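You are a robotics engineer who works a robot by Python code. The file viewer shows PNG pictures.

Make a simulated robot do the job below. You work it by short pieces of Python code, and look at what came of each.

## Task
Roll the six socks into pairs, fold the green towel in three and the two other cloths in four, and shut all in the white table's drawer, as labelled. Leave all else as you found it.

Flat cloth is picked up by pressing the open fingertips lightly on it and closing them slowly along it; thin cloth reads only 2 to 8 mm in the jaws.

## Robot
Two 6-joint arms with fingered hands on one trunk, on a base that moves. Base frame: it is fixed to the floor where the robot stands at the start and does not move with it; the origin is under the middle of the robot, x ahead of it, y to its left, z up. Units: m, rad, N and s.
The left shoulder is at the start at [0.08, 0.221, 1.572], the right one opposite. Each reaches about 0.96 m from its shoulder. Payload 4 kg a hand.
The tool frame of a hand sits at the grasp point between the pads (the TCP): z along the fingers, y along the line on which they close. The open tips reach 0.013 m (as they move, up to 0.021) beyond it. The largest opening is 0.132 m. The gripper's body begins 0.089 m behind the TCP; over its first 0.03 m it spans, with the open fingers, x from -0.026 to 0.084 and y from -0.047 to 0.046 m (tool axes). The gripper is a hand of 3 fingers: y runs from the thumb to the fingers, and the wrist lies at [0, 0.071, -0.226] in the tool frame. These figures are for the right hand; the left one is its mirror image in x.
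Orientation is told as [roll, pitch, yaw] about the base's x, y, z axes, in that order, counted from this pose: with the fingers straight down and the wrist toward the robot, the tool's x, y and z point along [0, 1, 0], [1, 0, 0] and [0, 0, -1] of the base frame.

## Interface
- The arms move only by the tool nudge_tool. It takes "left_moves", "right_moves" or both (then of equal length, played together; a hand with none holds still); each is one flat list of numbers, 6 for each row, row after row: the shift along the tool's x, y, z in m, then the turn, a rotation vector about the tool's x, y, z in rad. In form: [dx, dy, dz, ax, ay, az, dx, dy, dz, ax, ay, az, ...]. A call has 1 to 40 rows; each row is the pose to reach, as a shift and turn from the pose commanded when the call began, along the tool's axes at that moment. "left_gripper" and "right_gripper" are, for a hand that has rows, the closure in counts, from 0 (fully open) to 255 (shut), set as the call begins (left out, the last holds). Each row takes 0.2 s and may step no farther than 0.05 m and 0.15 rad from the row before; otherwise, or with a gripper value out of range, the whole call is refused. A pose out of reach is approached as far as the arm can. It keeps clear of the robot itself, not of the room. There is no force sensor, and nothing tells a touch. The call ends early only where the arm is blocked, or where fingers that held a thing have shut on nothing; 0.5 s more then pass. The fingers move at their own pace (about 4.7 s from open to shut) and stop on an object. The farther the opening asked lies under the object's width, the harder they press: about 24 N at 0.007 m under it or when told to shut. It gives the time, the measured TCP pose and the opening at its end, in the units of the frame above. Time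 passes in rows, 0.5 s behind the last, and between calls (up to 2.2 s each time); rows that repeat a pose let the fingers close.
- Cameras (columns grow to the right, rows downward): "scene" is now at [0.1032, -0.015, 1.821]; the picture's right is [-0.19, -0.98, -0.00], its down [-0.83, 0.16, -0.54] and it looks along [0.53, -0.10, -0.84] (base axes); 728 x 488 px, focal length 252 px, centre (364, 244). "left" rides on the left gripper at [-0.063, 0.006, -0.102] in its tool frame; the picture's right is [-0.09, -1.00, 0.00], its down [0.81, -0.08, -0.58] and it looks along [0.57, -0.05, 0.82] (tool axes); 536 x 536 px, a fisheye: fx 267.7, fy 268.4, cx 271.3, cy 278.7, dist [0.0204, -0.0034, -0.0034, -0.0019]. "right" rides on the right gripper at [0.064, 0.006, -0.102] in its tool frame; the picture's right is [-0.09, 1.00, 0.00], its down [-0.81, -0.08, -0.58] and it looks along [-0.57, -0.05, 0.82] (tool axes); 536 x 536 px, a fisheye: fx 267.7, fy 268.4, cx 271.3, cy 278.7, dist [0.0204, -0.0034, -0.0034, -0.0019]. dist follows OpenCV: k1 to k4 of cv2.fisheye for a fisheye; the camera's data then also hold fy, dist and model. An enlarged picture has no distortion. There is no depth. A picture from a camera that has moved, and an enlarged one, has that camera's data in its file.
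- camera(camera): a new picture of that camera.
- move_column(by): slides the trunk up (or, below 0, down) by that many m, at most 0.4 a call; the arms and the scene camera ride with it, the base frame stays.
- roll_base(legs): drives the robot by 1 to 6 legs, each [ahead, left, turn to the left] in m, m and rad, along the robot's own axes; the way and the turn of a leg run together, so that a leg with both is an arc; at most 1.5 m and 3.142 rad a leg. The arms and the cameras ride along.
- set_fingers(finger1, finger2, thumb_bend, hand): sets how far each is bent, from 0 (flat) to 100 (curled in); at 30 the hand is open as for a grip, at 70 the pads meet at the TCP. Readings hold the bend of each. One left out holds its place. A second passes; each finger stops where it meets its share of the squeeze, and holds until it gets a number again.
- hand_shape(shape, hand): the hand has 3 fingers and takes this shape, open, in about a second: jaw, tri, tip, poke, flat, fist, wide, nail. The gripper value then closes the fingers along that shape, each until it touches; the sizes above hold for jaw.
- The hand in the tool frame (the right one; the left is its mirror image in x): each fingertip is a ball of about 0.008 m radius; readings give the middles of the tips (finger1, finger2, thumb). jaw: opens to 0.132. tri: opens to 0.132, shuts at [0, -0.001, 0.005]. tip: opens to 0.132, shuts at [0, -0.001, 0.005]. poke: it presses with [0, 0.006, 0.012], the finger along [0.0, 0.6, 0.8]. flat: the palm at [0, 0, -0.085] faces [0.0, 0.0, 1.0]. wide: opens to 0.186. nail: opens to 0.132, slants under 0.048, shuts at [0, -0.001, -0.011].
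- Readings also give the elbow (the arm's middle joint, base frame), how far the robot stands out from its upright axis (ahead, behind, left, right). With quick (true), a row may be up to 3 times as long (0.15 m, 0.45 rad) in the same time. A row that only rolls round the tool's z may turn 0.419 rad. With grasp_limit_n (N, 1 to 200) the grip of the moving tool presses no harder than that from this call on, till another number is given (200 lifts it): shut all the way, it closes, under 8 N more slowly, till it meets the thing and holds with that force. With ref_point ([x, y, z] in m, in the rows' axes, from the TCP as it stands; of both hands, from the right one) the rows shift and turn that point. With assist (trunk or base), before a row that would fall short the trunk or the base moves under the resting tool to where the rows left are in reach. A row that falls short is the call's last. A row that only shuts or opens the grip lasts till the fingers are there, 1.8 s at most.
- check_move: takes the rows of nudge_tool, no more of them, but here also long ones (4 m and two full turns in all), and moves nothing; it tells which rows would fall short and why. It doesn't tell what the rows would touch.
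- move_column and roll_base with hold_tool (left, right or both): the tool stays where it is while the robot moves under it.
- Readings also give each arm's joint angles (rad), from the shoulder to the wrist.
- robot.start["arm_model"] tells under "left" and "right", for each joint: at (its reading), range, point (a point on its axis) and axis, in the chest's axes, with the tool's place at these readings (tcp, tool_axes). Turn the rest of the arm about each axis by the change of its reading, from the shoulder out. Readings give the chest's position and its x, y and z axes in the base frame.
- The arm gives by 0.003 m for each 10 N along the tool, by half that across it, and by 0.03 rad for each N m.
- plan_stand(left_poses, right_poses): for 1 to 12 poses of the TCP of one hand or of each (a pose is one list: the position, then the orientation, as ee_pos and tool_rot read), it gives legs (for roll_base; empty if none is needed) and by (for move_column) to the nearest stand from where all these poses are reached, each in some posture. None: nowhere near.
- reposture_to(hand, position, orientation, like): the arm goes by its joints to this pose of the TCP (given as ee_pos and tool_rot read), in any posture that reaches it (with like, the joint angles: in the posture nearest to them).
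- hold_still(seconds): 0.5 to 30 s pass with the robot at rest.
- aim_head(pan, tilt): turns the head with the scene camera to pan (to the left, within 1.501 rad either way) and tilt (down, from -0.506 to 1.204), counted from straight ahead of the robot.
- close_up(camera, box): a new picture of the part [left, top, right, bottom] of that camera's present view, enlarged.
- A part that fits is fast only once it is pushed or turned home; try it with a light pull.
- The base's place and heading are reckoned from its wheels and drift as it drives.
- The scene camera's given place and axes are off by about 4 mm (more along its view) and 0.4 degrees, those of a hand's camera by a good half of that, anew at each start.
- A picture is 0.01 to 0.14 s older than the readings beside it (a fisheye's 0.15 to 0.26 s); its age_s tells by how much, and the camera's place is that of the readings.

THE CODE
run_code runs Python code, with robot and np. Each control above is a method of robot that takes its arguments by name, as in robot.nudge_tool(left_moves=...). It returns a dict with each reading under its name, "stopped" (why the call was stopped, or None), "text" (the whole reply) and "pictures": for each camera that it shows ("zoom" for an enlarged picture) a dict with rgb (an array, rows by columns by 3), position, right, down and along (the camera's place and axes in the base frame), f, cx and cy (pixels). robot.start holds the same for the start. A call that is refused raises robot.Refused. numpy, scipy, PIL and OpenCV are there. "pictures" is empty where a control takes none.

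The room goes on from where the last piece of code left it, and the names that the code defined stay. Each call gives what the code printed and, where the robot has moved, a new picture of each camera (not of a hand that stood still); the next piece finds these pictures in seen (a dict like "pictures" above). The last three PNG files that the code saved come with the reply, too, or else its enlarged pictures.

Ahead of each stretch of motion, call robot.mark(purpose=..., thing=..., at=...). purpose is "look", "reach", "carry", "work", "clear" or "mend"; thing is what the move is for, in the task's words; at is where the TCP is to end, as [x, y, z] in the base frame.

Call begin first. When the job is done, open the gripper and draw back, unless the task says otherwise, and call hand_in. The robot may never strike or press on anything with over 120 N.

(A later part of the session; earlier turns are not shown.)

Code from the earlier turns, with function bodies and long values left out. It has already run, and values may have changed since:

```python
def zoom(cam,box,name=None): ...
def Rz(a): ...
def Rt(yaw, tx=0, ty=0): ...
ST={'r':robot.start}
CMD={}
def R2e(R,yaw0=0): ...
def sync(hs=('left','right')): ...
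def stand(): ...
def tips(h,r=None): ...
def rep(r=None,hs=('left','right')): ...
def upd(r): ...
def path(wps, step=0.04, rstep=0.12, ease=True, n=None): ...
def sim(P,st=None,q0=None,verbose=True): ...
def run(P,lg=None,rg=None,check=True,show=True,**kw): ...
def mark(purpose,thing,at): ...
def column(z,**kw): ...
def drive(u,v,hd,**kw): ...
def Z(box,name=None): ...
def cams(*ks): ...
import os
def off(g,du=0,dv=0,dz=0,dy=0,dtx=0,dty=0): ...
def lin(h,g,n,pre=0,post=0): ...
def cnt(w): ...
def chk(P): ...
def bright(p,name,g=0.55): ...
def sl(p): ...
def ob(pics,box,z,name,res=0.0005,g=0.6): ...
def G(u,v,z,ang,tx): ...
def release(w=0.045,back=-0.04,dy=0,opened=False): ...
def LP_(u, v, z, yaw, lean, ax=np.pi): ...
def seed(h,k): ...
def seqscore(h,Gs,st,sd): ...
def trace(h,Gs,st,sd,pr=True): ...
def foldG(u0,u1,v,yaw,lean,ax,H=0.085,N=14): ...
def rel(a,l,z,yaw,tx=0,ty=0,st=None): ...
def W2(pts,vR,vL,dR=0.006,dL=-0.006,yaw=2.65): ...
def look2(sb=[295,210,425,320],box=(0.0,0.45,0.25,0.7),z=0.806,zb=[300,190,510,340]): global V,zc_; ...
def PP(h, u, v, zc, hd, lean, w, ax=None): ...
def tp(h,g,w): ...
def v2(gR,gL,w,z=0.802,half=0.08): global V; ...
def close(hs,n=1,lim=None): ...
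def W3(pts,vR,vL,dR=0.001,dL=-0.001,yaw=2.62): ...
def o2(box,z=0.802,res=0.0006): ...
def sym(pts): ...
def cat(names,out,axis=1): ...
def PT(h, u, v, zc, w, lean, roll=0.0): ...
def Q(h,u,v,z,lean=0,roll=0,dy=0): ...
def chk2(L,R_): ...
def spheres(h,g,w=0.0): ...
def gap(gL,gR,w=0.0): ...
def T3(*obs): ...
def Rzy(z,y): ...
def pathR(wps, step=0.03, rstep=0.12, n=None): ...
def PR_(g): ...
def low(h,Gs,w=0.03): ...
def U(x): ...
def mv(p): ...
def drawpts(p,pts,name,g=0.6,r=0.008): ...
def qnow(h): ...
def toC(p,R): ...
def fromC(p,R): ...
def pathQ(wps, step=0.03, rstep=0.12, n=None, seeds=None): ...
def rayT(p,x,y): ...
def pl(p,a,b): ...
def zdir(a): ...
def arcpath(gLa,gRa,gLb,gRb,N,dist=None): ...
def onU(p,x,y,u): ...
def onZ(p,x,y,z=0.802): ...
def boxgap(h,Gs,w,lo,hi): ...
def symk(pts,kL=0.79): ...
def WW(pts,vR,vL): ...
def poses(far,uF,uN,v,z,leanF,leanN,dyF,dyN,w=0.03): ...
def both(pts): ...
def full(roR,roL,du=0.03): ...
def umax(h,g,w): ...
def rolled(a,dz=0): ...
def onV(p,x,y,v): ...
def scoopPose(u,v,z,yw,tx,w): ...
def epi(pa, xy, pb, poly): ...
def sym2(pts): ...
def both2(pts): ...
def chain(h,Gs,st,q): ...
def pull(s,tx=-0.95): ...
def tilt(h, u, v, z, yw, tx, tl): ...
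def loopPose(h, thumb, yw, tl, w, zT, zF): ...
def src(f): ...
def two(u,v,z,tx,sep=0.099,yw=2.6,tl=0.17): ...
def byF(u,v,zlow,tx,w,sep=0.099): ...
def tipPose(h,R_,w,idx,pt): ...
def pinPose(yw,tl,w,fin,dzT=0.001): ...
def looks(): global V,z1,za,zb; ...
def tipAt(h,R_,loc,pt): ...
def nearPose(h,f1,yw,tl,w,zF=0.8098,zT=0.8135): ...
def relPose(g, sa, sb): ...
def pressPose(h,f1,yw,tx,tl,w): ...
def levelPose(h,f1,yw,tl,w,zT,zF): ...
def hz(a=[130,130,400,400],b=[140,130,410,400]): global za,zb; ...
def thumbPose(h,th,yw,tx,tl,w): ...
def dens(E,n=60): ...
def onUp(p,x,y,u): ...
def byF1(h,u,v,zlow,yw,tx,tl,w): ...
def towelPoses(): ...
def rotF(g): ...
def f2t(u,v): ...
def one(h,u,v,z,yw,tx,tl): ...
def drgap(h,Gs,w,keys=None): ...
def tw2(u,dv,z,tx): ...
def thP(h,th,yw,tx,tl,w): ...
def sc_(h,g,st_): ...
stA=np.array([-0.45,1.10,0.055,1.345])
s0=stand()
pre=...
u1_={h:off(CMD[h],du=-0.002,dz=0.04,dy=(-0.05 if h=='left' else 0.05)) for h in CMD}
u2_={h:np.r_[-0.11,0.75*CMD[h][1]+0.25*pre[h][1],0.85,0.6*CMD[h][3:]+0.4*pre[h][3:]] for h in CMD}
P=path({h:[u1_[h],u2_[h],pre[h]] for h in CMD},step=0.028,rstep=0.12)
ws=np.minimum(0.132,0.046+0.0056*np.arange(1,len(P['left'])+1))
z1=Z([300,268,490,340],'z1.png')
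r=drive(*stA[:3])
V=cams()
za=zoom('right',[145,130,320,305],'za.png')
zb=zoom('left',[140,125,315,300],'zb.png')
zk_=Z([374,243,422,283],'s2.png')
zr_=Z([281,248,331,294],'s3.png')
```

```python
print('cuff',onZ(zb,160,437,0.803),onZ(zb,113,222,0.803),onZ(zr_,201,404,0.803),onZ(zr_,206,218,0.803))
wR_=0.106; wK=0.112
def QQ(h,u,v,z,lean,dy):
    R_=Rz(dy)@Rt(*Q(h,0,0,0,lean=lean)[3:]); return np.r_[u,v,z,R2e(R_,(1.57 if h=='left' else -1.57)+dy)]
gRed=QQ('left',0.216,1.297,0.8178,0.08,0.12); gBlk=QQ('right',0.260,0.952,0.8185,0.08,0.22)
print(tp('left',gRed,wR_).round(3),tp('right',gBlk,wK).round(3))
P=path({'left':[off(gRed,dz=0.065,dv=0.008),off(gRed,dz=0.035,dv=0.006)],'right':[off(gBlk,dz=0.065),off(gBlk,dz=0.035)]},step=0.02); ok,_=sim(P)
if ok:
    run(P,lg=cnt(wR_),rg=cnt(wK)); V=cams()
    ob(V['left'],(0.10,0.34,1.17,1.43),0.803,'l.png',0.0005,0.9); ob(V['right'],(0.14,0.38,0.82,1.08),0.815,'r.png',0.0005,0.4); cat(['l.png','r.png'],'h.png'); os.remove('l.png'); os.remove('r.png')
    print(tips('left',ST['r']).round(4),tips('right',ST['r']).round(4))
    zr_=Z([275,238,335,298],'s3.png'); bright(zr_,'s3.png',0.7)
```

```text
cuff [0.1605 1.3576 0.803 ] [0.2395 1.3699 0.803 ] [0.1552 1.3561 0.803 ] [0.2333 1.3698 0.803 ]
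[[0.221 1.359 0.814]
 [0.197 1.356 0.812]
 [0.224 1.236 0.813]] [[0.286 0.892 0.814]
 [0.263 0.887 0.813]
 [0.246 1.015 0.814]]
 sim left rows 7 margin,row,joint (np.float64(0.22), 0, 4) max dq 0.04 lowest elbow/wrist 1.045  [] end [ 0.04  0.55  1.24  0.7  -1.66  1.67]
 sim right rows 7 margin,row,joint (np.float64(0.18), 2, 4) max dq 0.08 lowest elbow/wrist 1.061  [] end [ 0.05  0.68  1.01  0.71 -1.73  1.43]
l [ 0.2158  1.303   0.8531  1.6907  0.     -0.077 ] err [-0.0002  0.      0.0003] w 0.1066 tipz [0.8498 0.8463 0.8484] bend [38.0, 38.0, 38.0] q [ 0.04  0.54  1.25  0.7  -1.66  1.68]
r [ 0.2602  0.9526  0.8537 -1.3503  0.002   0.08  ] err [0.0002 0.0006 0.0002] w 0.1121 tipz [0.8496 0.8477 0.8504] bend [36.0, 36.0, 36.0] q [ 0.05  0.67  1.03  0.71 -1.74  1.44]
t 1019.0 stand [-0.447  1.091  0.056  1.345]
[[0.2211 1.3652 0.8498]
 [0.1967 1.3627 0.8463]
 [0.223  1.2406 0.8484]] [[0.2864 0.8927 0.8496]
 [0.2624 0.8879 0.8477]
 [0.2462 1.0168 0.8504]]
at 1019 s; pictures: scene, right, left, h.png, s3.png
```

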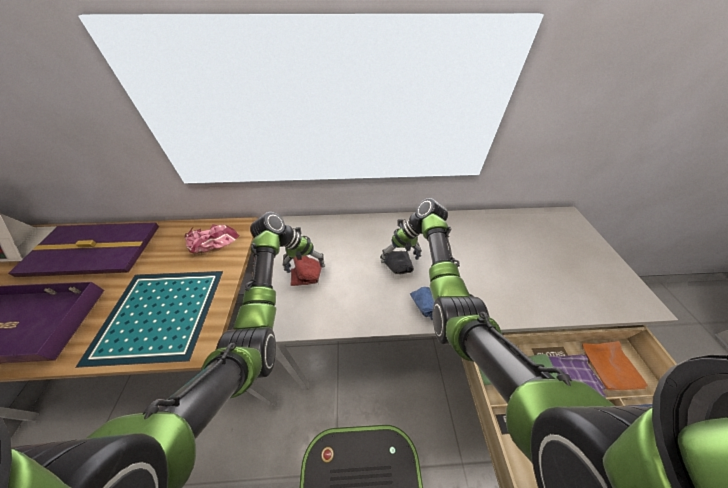

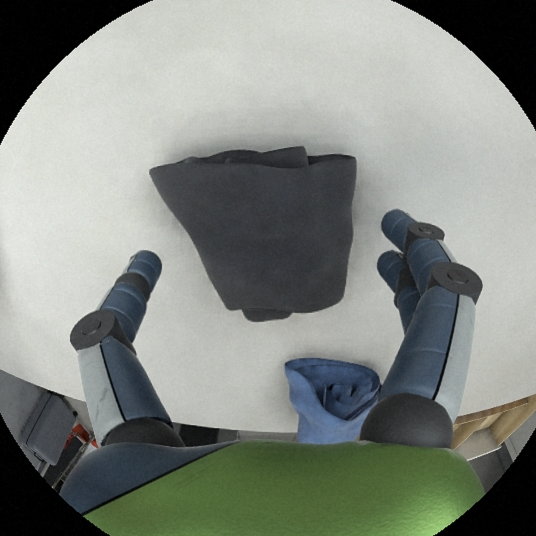

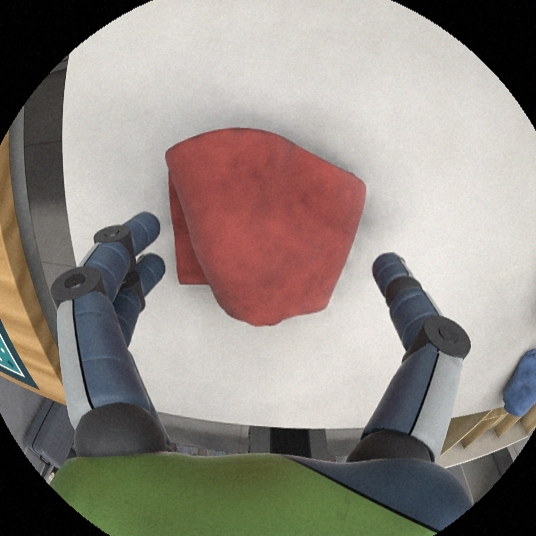

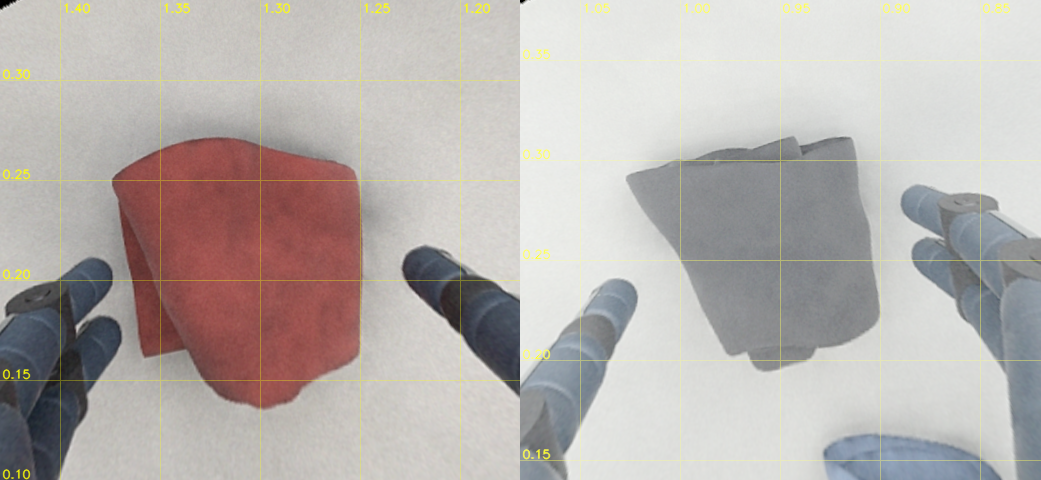

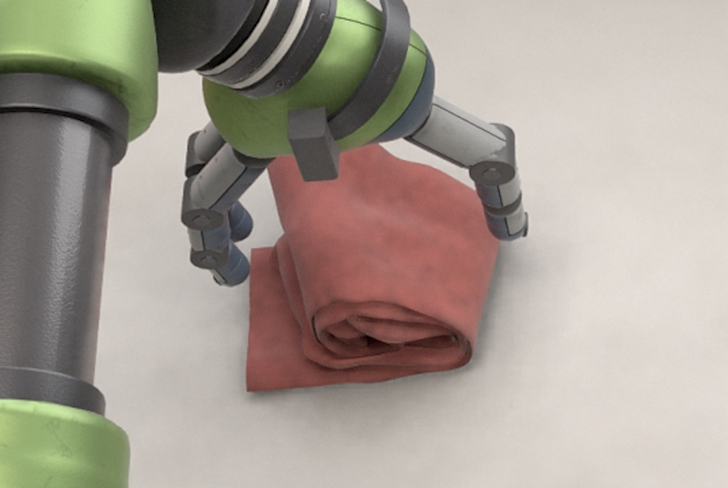

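```python
gRed=QQ('left',0.215,1.299,0.8168,0.05,0.12); gBlk=QQ('right',0.258,0.951,0.8178,0.06,0.22)
P=path({'left':[gRed],'right':[gBlk]},step=0.011); ok,_=sim(P)
run(P); print(tips('left',ST['r']).round(4),tips('right',ST['r']).round(4))
mark('work','red socks and black socks',gRed)
run({h:lin(h,CMD[h],12) for h in CMD},lg=cnt(0.03),rg=cnt(0.03),grasp_limit_n=7)
print(tips('left',ST['r']).round(4),tips('right',ST['r']).round(4))
zr_=Z([275,238,335,298],'s3.png'); bright(zr_,'s3.png',0.7); zk_=Z([370,233,430,293],'s2.png'); bright(zk_,'s2.png',0.45); cat(['s3.png','s2.png'],'h.png'); os.remove('s3.png'); os.remove('s2.png')
```

```text
sim left rows 5 margin,row,joint (np.float64(0.36), 0, 4) max dq 0.03 lowest elbow/wrist 1.044  [] end [ 0.03  0.56  1.11  0.7  -1.59  1.62]
 sim right rows 5 margin,row,joint (np.float64(0.28), 0, 4) max dq 0.04 lowest elbow/wrist 1.045  [] end [ 0.05  0.7   0.88  0.7  -1.66  1.37]
l [ 0.215   1.2993  0.8168  1.6907 -0.003  -0.049 ] err [0.     0.0003 0.    ] w 0.1066 tipz [0.8133 0.8115 0.8119] bend [38.0, 38.0, 38.0] q [ 0.04  0.55  1.13  0.69 -1.6   1.63]
r [ 0.2579  0.9513  0.8177 -1.3503  0.003   0.059 ] err [-0.0001  0.0003 -0.0001] w 0.1121 tipz [0.8132 0.8119 0.8144] bend [36.0, 36.0, 36.0] q [ 0.05  0.69  0.9   0.7  -1.67  1.38]
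t 1020.6 stand [-0.447  1.091  0.056  1.345]
[[0.2202 1.3615 0.8133]
 [0.1957 1.359  0.8115]
 [0.2221 1.2369 0.8119]] [[0.284  0.8915 0.8132]
 [0.2599 0.8866 0.8119]
 [0.2438 1.0155 0.8144]]
l [ 0.215   1.2994  0.8172  1.6907 -0.003  -0.049 ] err [0.     0.0004 0.0004] w 0.0243 tipz [0.8119 0.8117 0.8129] bend [62.0, 62.0, 63.0] q [ 0.04  0.55  1.13  0.7  -1.6   1.63]
r [ 0.2582  0.9514  0.818  -1.3503  0.003   0.059 ] err [0.0002 0.0004 0.0002] w 0.0251 tipz [0.8136 0.8127 0.8132] bend [62.0, 62.0, 63.0] q [ 0.05  0.69  0.9   0.7  -1.67  1.38]
t 1024.6 stand [-0.447  1.091  0.056  1.345]
[[0.2245 1.3215 0.8119]
 [0.2006 1.3189 0.8117]
 [0.2177 1.2799 0.8129]] [[0.2748 0.9333 0.8136]
 [0.2516 0.9277 0.8127]
 [0.2533 0.9731 0.8132]]
at 1025 s; pictures: scene, right, left, h.png
```

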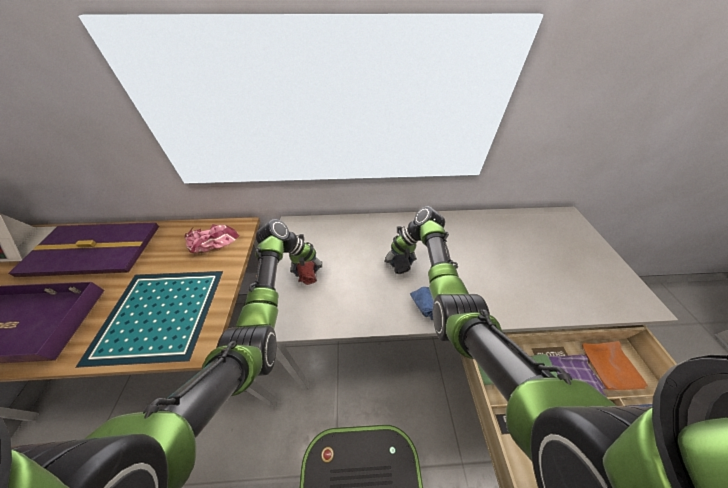

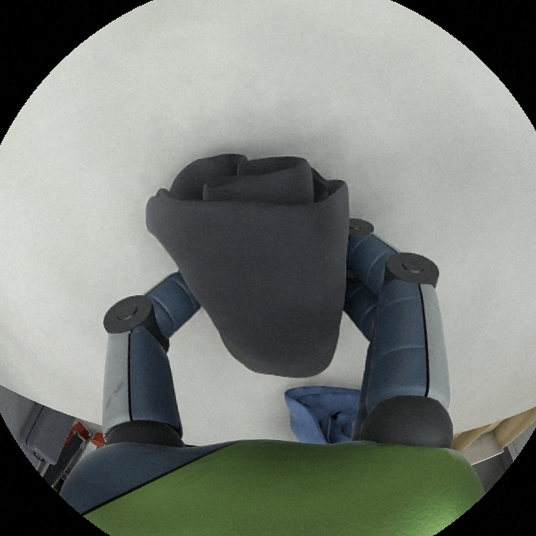

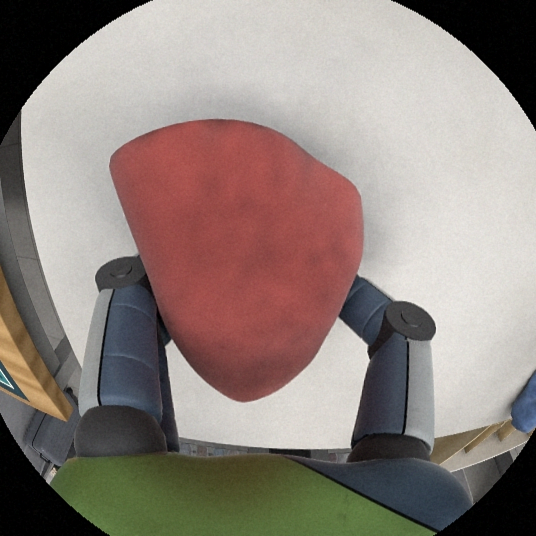

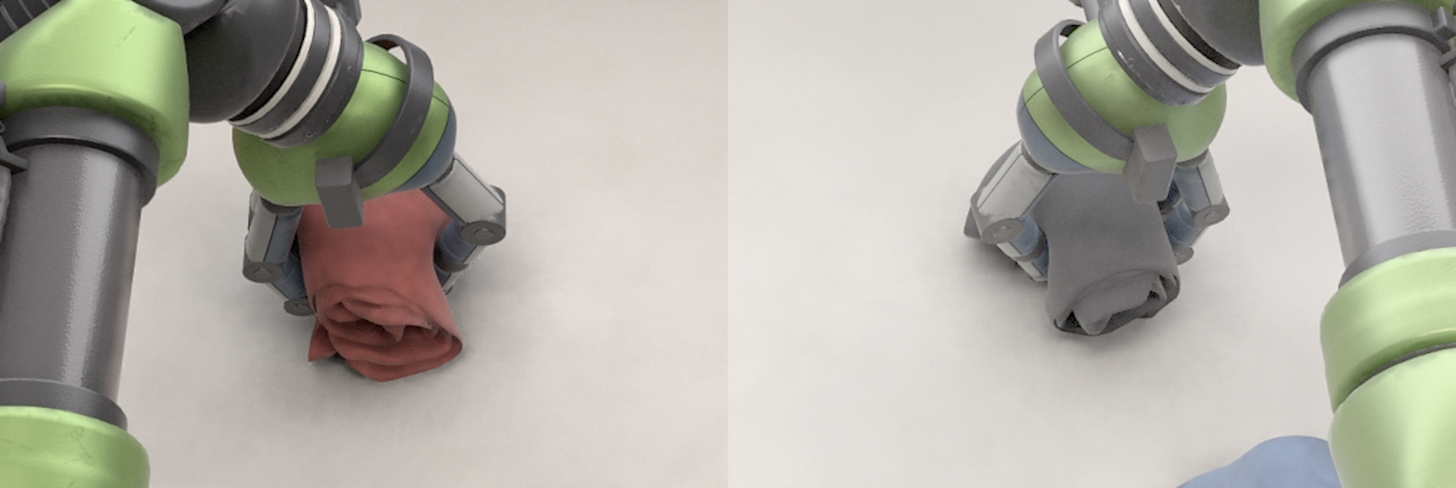

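```python
close(['left','right'],n=1,lim=7)
mark('carry','black socks',[-0.29,0.61,0.70])
P=path({h:[off(CMD[h],dz=0.06)] for h in CMD},step=0.013)
run(P)
zr_=Z([275,232,335,298],'s3.png'); bright(zr_,'s3.png',0.7); zk_=Z([370,227,430,293],'s2.png'); bright(zk_,'s2.png',0.45); cat(['s3.png','s2.png'],'h.png'); os.remove('s3.png'); os.remove('s2.png')
```

```text
l [ 0.215   1.2994  0.817   1.6907 -0.003  -0.049 ] err [0.     0.0004 0.0002] w 0.0207 tipz [0.8134 0.8108 0.8138] bend [65.0, 64.0, 65.0] q [ 0.04  0.55  1.13  0.69 -1.6   1.63]
r [ 0.2583  0.9514  0.818  -1.3503  0.003   0.059 ] err [0.0003 0.0004 0.0002] w 0.0222 tipz [0.8144 0.8134 0.8151] bend [65.0, 65.0, 64.0] q [ 0.05  0.69  0.9   0.7  -1.67  1.38]
t 1025.5 stand [-0.447  1.091  0.056  1.345]
l [ 0.2156  1.2996  0.8767  1.6907 -0.003  -0.049 ] err [ 0.0006  0.0006 -0.0001] w 0.0203 tipz [0.8728 0.8723 0.8735] bend [65.0, 65.0, 65.0] q [ 0.04  0.56  1.28  0.7  -1.72  1.73]
r [ 0.258   0.9515  0.8781 -1.3503  0.003   0.059 ] err [0.     0.0005 0.0003] w 0.0219 tipz [0.8745 0.8735 0.8752] bend [65.0, 65.0, 64.0] q [ 0.05  0.68  1.08  0.72 -1.81  1.49]
t 1027.5 stand [-0.447  1.091  0.056  1.345]
at 1028 s; pictures: scene, right, left, h.png
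```

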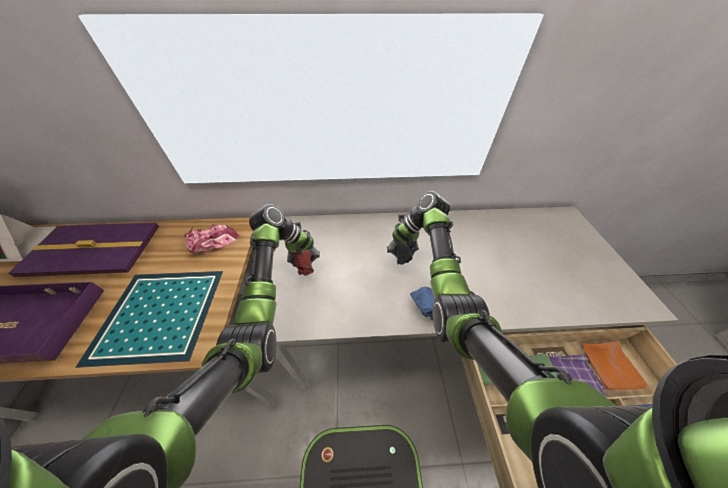

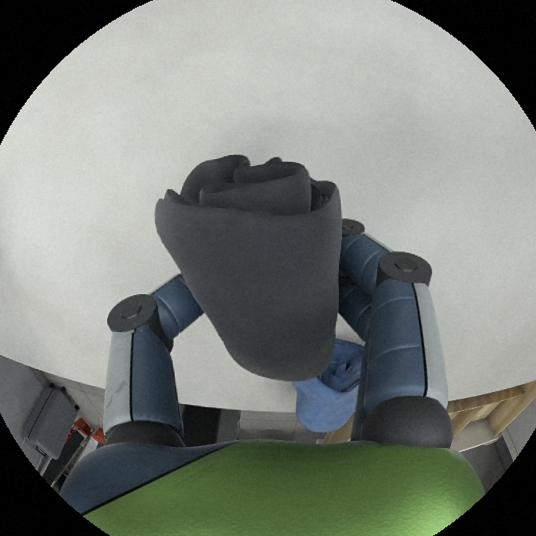

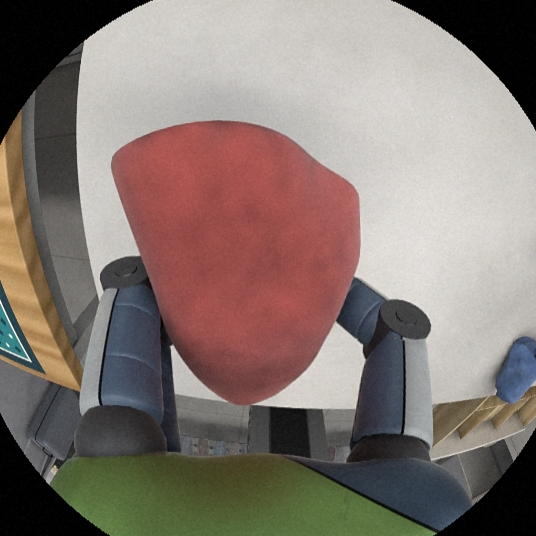

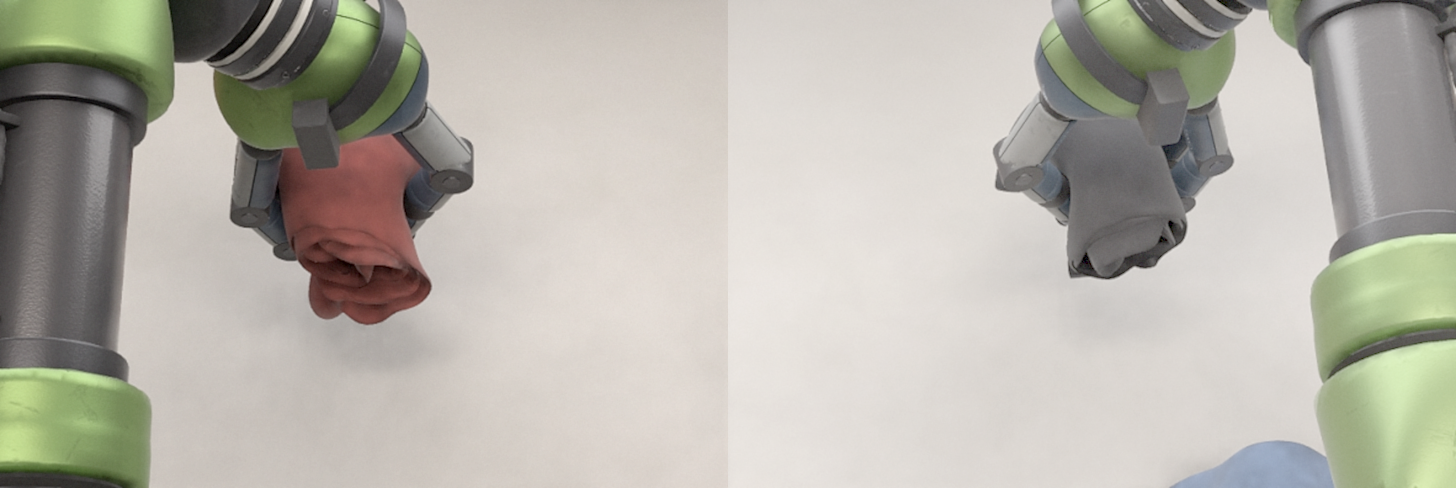

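```python
V=cams('scene'); sp_=V['scene']
print('label',onZ(sp_,548,353,0.673),'corner',onZ(sp_,678,320,0.8005),'edge',onZ(sp_,300,341,0.8005),onZ(sp_,520,330,0.8005),'blue',onZ(sp_,424,302,0.83))
```

```text
label [-0.0295  0.4305  0.673 ] corner [0.0411 0.0321 0.8005] edge [-0.0424  1.2879  0.8005] [0.0008 0.5783 0.8005] blue [0.0822 0.8845 0.83  ]
at 1028 s; pictures: none, as the robot has not moved
```

```python
FR=0.06
stB=np.array([-0.725,0.80,0.06,1.345]); s0=stand()
cB={'left':QQ('left',-0.15,1.09,0.92,0.22,0.06),'right':QQ('right',-0.20,0.645,0.905,0.25,0.06)}
P=path({h:[relPose(cB[h],stB,s0)] for h in CMD},step=0.025); 
for h in P: P[h][:,2]=CMD[h][2]+(P[h][-1,2]-CMD[h][2])*np.minimum(1,np.arange(1,len(P[h])+1)/3)
ok,_=sim(P); print(P['right'].round(3)[[0,2,-1]])
if ok:
    run(P); r=drive(*stB[:3]); print(r['stopped']); upd(robot.hold_still(seconds=0.5)); sync(); rep()
    V=cams(); z1=Z([370,265,560,400],'z1.png'); ob(z1,(-0.46,0.04,0.30,0.82),0.673,'o.png',0.0008,0.8)
```

```text
sim left rows 9 margin,row,joint (np.float64(0.07), 8, 4) max dq 0.09 lowest elbow/wrist 1.002  [] end [ 0.22  0.33  1.77  0.79 -1.94  1.62]
 sim right rows 9 margin,row,joint (np.float64(0.11), 2, 4) max dq 0.17 lowest elbow/wrist 0.975  [] end [ 0.1   0.08  2.06  0.76 -1.86  1.71]
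[[ 0.244  0.95   0.887 -1.363  0.     0.074]
 [ 0.199  0.946  0.905 -1.404  0.     0.122]
 [ 0.077  0.934  0.905 -1.515  0.     0.25 ]]
l [ 0.1288  1.3793  0.9189  1.6307 -0.002  -0.216 ] err [ 0.      0.0003 -0.0009] w 0.0203 tipz [0.9171 0.9124 0.9158] bend [65.0, 65.0, 65.0] q [ 0.23  0.32  1.77  0.79 -1.94  1.62]
r [ 0.0768  0.9341  0.9045 -1.5123 -0.002   0.25  ] err [-0.0001 -0.0002 -0.0003] w 0.0203 tipz [0.904  0.8973 0.902 ] bend [65.0, 65.0, 65.0] q [ 0.09  0.07  2.06  0.75 -1.86  1.71]
t 1030.0 stand [-0.447  1.091  0.056  1.345]
None
l [-0.1529  1.0929  0.9194  1.6467  0.002  -0.222 ] err [0. 0. 0.] w 0.0203 tipz [0.9176 0.9128 0.9163] bend [65.0, 65.0, 65.0] q [ 0.23  0.32  1.78  0.79 -1.94  1.62]
r [-0.1979  0.6473  0.9048 -1.4963 -0.002   0.248 ] err [0. 0. 0.] w 0.0173 tipz [0.9036 0.8985 0.901 ] bend [65.0, 66.0, 65.0] q [ 0.09  0.08  2.06  0.75 -1.86  1.72]
t 1035.9 stand [-0.723  0.791  0.075  1.345]
at 1037 s; pictures: scene, right, left, z1.png, o.png
```

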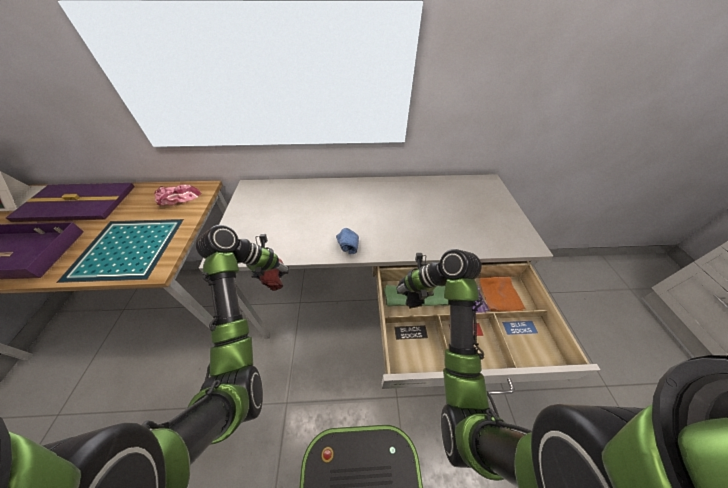

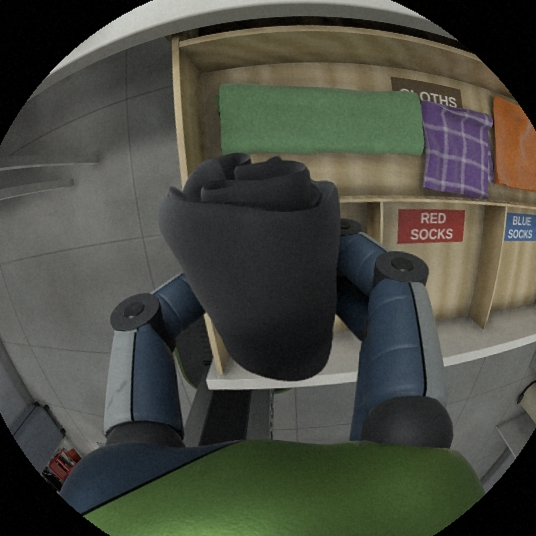

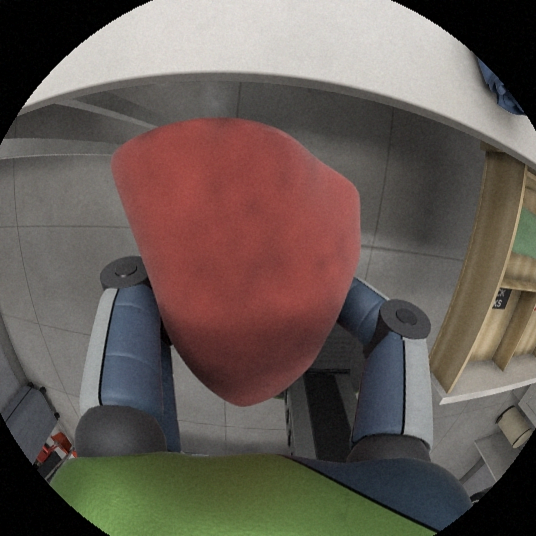

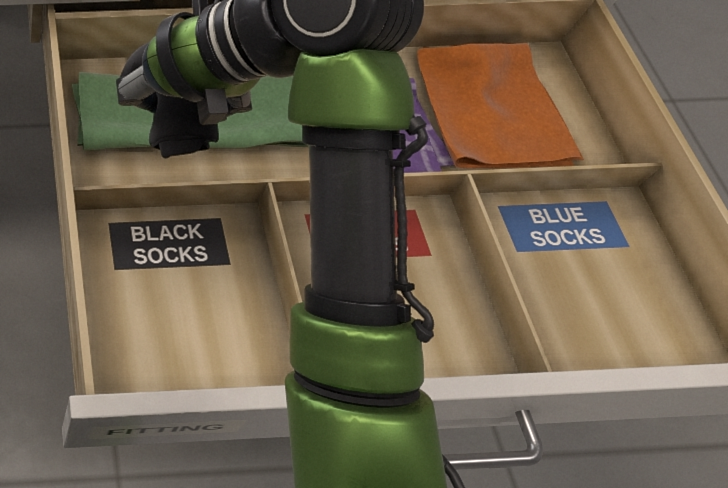

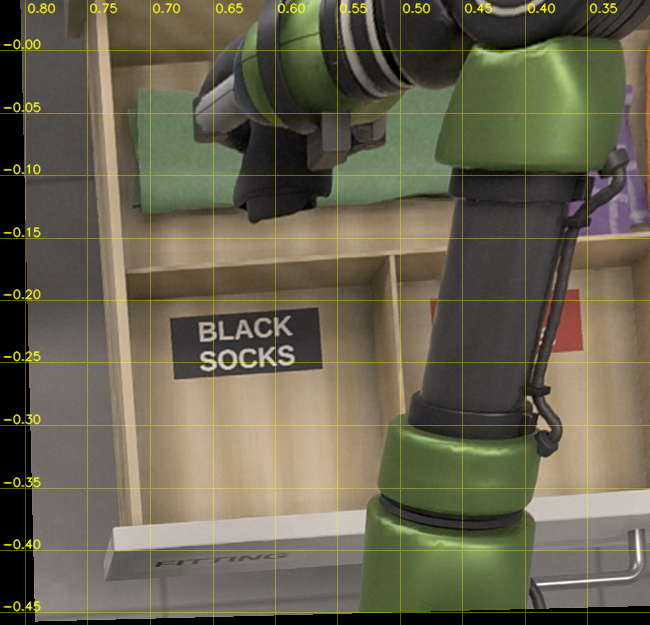

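```python
FR=0.068
gP=QQ('right',-0.285,0.617,0.6935,0.13,0.07)
P=path({'right':[QQ('right',-0.262,0.625,0.84,0.25,0.07),QQ('right',-0.282,0.618,0.76,0.18,0.07),gP]},step=0.022); ok,_=sim(P); print(chk(P))
print(drgap('right',P['right'],0.02),drgap('right',[gP],0.112))
zf=Z([378,368,440,396],'zf.png')
if ok:
    run(P); z1=Z([372,290,462,380],'z1.png'); bright(z1,'z1.png',0.55)
```

```text
sim right rows 13 margin,row,joint (np.float64(0.15), 0, 4) max dq 0.07 lowest elbow/wrist 0.918  [] end [ 0.19 -0.16  1.69  0.71 -1.56  1.32]
True
{'back': 0.211, 'top': 0.207, 'div': 0.066, 'floor': 0.006, 'sideR': 0.404, 'sideL': 0.037, 'front': 0.057, 'd1': 0.246, 'd2': 0.052} {'back': 0.211, 'top': 0.208, 'div': 0.066, 'floor': 0.006, 'sideR': 0.404, 'sideL': 0.012, 'front': 0.057, 'd1': 0.228, 'd2': 0.026}
r [-0.2848  0.6166  0.694  -1.5023  0.003   0.133 ] err [ 0.0002 -0.0004  0.0005] w 0.0175 tipz [0.6913 0.6888 0.6903] bend [65.0, 66.0, 65.0] q [ 0.19 -0.17  1.7   0.71 -1.56  1.32]
t 1039.7 stand [-0.723  0.791  0.075  1.345]
at 1040 s; pictures: scene, right, zf.png, z1.png
```

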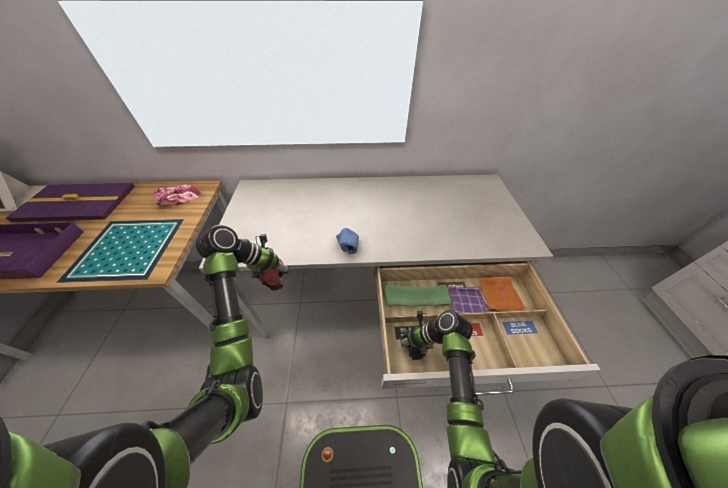

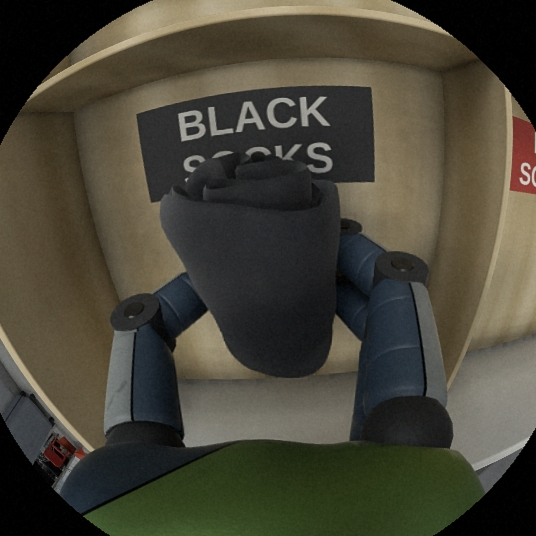

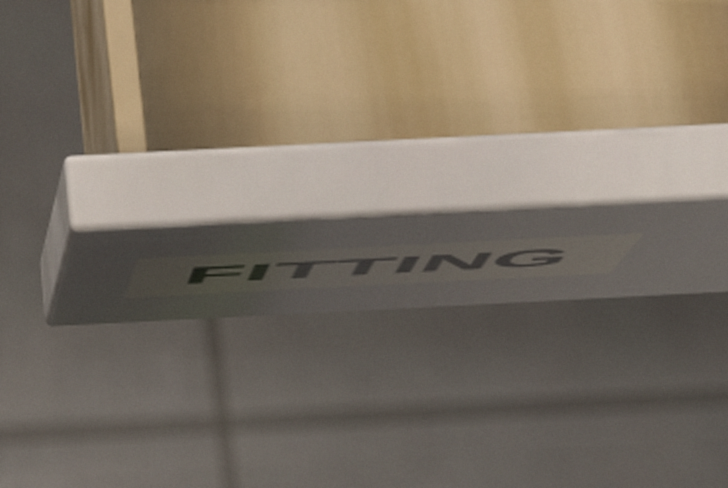

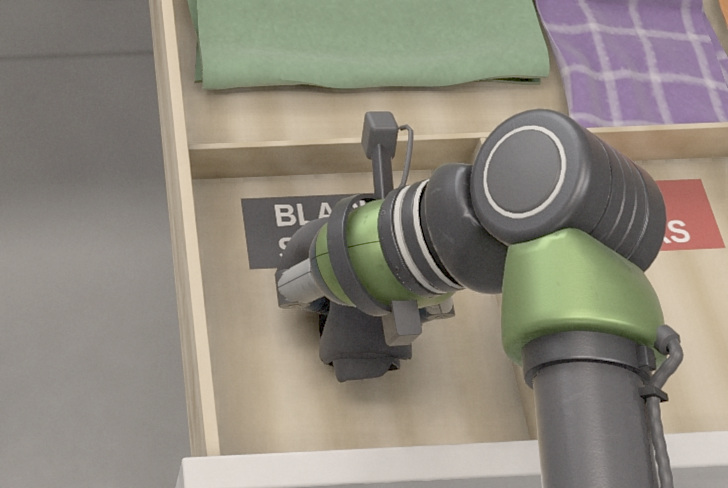

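```python
mark('clear','black socks',off(gP,dz=0.1))
run({'right':lin('right',off(gP,dz=-0.0015,dv=-0.002),2,post=14)},rg=cnt(0.116))
z1=Z([372,290,462,380],'z1.png'); bright(z1,'z1.png',0.55)
zb_=Z([325,220,371,260],'s1.png'); bright(zb_,'s1.png',0.7)
```

```text
r [-0.2846  0.6151  0.6922 -1.5003  0.003   0.133 ] err [0.0004 0.0001 0.0002] w 0.1153 tipz [0.6887 0.6847 0.6889] bend [35.0, 35.0, 35.0] q [ 0.19 -0.16  1.69  0.71 -1.56  1.31]
t 1042.9 stand [-0.723  0.791  0.075  1.345]
at 1043 s; pictures: scene, right, z1.png, s1.png
```

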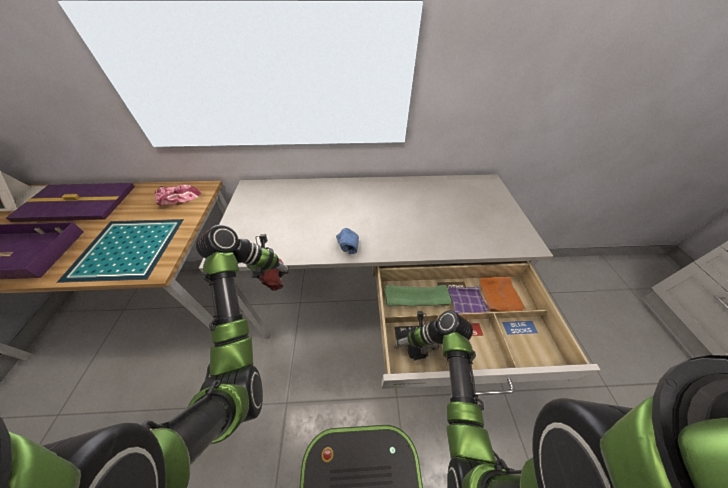

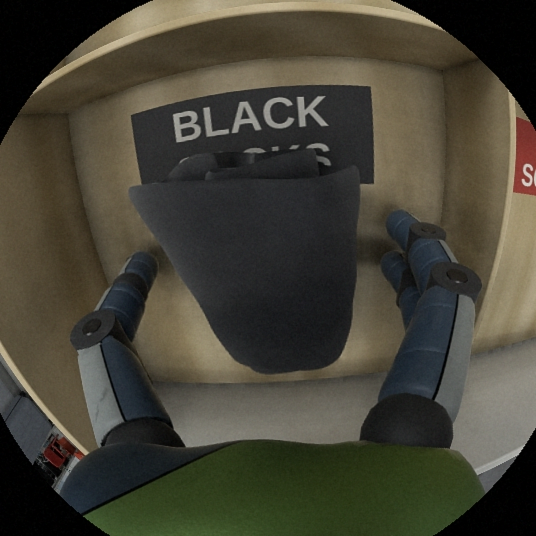

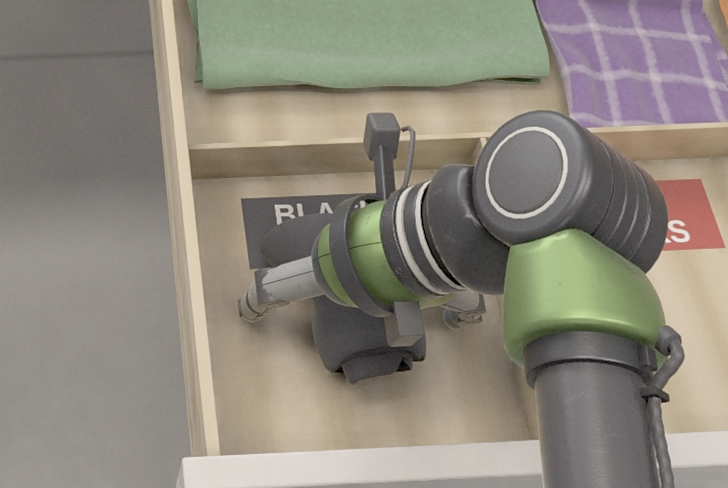

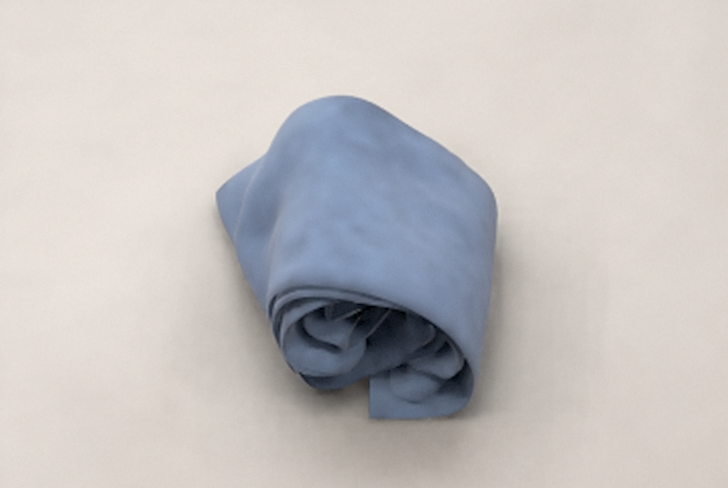

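```python
print([onZ(zb_,x,y,z).tolist() for x,y,z in[(370,418,0.803),(470,410,0.808),(300,372,0.812),(218,195,0.815),(495,210,0.825),(340,97,0.86),(330,288,0.85)]])
gB=QQ('right',0.078,0.872,0.8195,0.42,0.05)
print(sc_('right',gB,stand()),tp('right',gB,0.116).round(3))
for ln in(0.3,0.35,0.42): print(ln,sc_('right',QQ('right',0.078,0.872,0.8195,ln,0.05),stand()))
P=path({'right':[QQ('right',-0.283,0.615,0.75,0.16,0.07),QQ('right',-0.23,0.64,0.86,0.28,0.07),QQ('right',-0.04,0.80,0.915,0.38,0.06),QQ('right',0.055,0.872,0.89,0.4,0.05)]},step=0.035); ok,_=sim(P); print(chk(P))
print(drgap('right',P['right'],0.116),min(gap(CMD['left'],g,0.116)[0] for g in P['right']))
```

```text
[[0.0282, 0.8689, 0.803], [0.0286, 0.8356, 0.808], [0.0399, 0.8926, 0.812], [0.1164, 0.9271, 0.815], [0.103, 0.83, 0.825], [0.1211, 0.8827, 0.86], [0.0442, 0.881, 0.85]]
-0.07 [[0.094 0.807 0.82 ]
 [0.072 0.806 0.81 ]
 [0.077 0.938 0.815]]
0.3 -0.17
0.35 -0.13
0.42 -0.07
 sim right rows 18 margin,row,joint (np.float64(0.25), 1, 1) max dq 0.20 lowest elbow/wrist 0.936  [] end [-0.27  0.78  0.88  0.62 -1.15  1.61]
True
{'back': 0.126, 'top': 0.072, 'div': 0.066, 'floor': 0.024, 'sideR': 0.409, 'sideL': 0.015, 'front': 0.069, 'd1': 0.227, 'd2': 0.023} 0.149
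at 1043 s; pictures: scene
```

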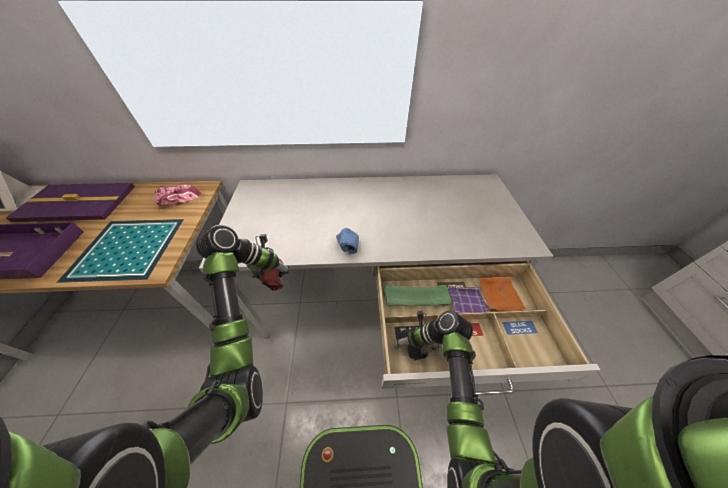

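```python
stB2=stand().copy(); stB2[3]=1.265
for ln in(0.2,0.28,0.35): print(ln,sc_('right',QQ('right',0.078,0.872,0.8195,ln,0.05),stB2))
P=path({'right':[QQ('right',-0.283,0.615,0.75,0.16,0.07),QQ('right',-0.23,0.64,0.86,0.28,0.07),QQ('right',-0.06,0.79,0.935,0.33,0.06),QQ('right',0.058,0.871,0.95,0.33,0.06)]},step=0.035); ok,_=sim(P)
print(drgap('right',P['right'],0.116),min(gap(CMD['left'],g,0.116)[0] for g in P['right']))
if ok:
    mark('reach','blue socks',gB); run(P)
    z1=Z([372,290,462,380],'z1.png'); bright(z1,'z1.png',0.5)
    column(1.265); rep(); V=cams()
    ob(V['right'],(-0.04,0.20,0.75,1.01),0.822,'h.png',0.0005,0.6)
```

```text
0.2 -0.1
0.28 -0.01
0.35 0.25
 sim right rows 18 margin,row,joint (np.float64(0.25), 1, 1) max dq 0.20 lowest elbow/wrist 0.936  [] end [-0.26  0.86  0.91  0.61 -1.31  1.71]
{'back': 0.168, 'top': 0.126, 'div': 0.066, 'floor': 0.025, 'sideR': 0.409, 'sideL': 0.015, 'front': 0.069, 'd1': 0.228, 'd2': 0.023} 0.147
r [ 0.0583  0.8709  0.9504 -1.5083 -0.003   0.332 ] err [ 0.0003 -0.0001  0.0004] w 0.1153 tipz [0.9499 0.9413 0.9469] bend [35.0, 35.0, 35.0] q [-0.26  0.85  0.95  0.6  -1.32  1.72]
t 1047.7 stand [-0.723  0.791  0.075  1.345]
l [-0.1531  1.0934  0.84    1.6447  0.002  -0.223 ] err [0. 0. 0.] w 0.0203 tipz [0.8382 0.8334 0.8369] bend [65.0, 65.0, 65.0] q [ 0.23  0.32  1.78  0.79 -1.94  1.62]
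r [ 0.0582  0.8698  0.8704 -1.5103 -0.004   0.332 ] err [0. 0. 0.] w 0.1153 tipz [0.8699 0.8613 0.8668] bend [35.0, 35.0, 35.0] q [-0.26  0.85  0.95  0.6  -1.33  1.72]
t 1049.3 stand [-0.723  0.791  0.075  1.265]
at 1049 s; pictures: scene, right, left, z1.png, h.png
```

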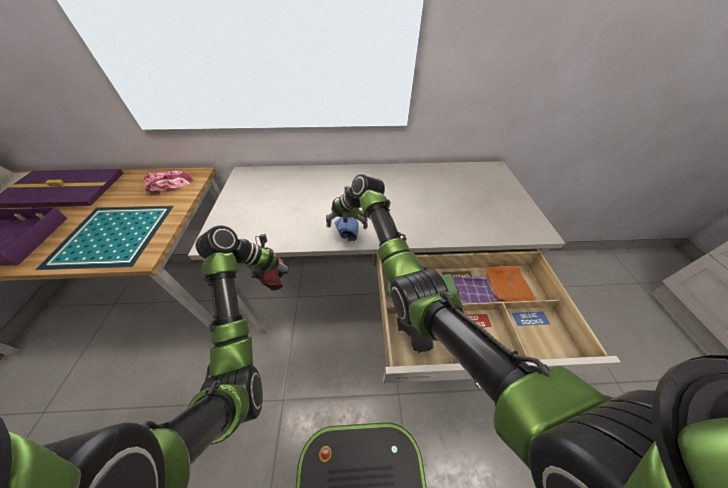

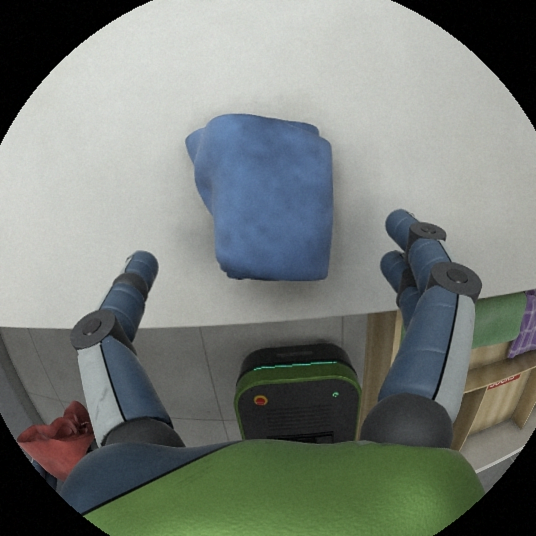

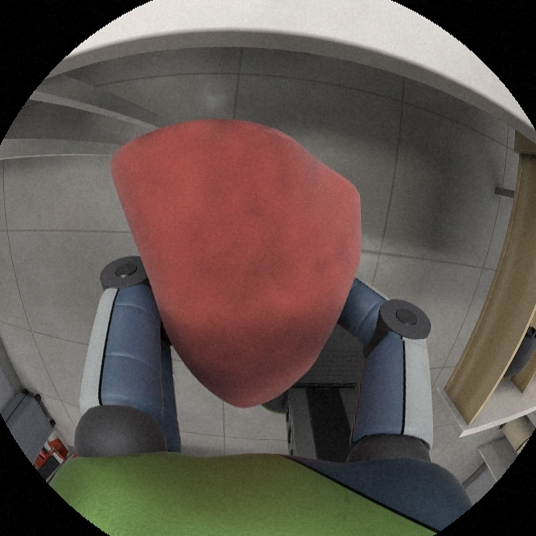

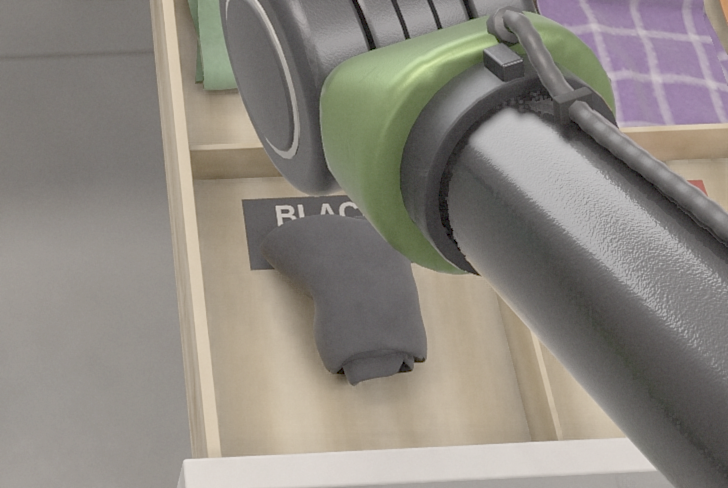

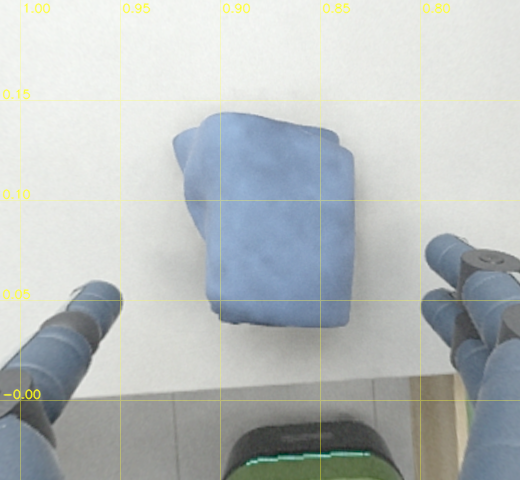

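```python
gB=QQ('right',0.086,0.871,0.8202,0.40,0.04)
P=path({'right':[off(gB,dz=0.025,du=-0.008),gB]},step=0.014); ok,_=sim(P); print(chk(P),tp('right',gB,0.095).round(3))
if ok:
    run(P,rg=cnt(0.097),show=False)
    mark('work','blue socks',gB)
    close(['right'],n=1,lim=7); 
    r=upd(robot.hold_still(seconds=1.0)); rep()
    z1=Z([320,195,380,255],'z1.png'); bright(z1,'z1.png',0.7)
```

```text
sim right rows 6 margin,row,joint (np.float64(0.51), 5, 2) max dq 0.07 lowest elbow/wrist 1.030  [] end [-0.26  0.92  0.66  0.65 -1.08  1.55]
True [[0.101 0.816 0.82 ]
 [0.079 0.815 0.811]
 [0.086 0.927 0.816]]
r [ 0.086   0.8718  0.8203 -1.5293  0.002   0.398 ] err [0.     0.0008 0.0001] w 0.0108 tipz [0.8198 0.8097 0.8163] bend [68.0, 69.0, 64.0] q [-0.26  0.9   0.68  0.64 -1.09  1.56]
t 1056.6 stand [-0.723  0.791  0.075  1.265]
l [-0.153   1.0932  0.8395  1.6467  0.002  -0.222 ] err [ 0.0001 -0.0002 -0.0005] w 0.0203 tipz [0.8377 0.8329 0.8364] bend [65.0, 65.0, 65.0] q [ 0.23  0.32  1.78  0.79 -1.94  1.62]
r [ 0.0861  0.8716  0.8203 -1.5293  0.002   0.398 ] err [0.0001 0.0006 0.0001] w 0.0112 tipz [0.8206 0.8097 0.8172] bend [68.0, 69.0, 64.0] q [-0.26  0.9   0.68  0.64 -1.09  1.56]
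t 1057.8 stand [-0.723  0.791  0.075  1.265]
at 1058 s; pictures: scene, right, z1.png
```

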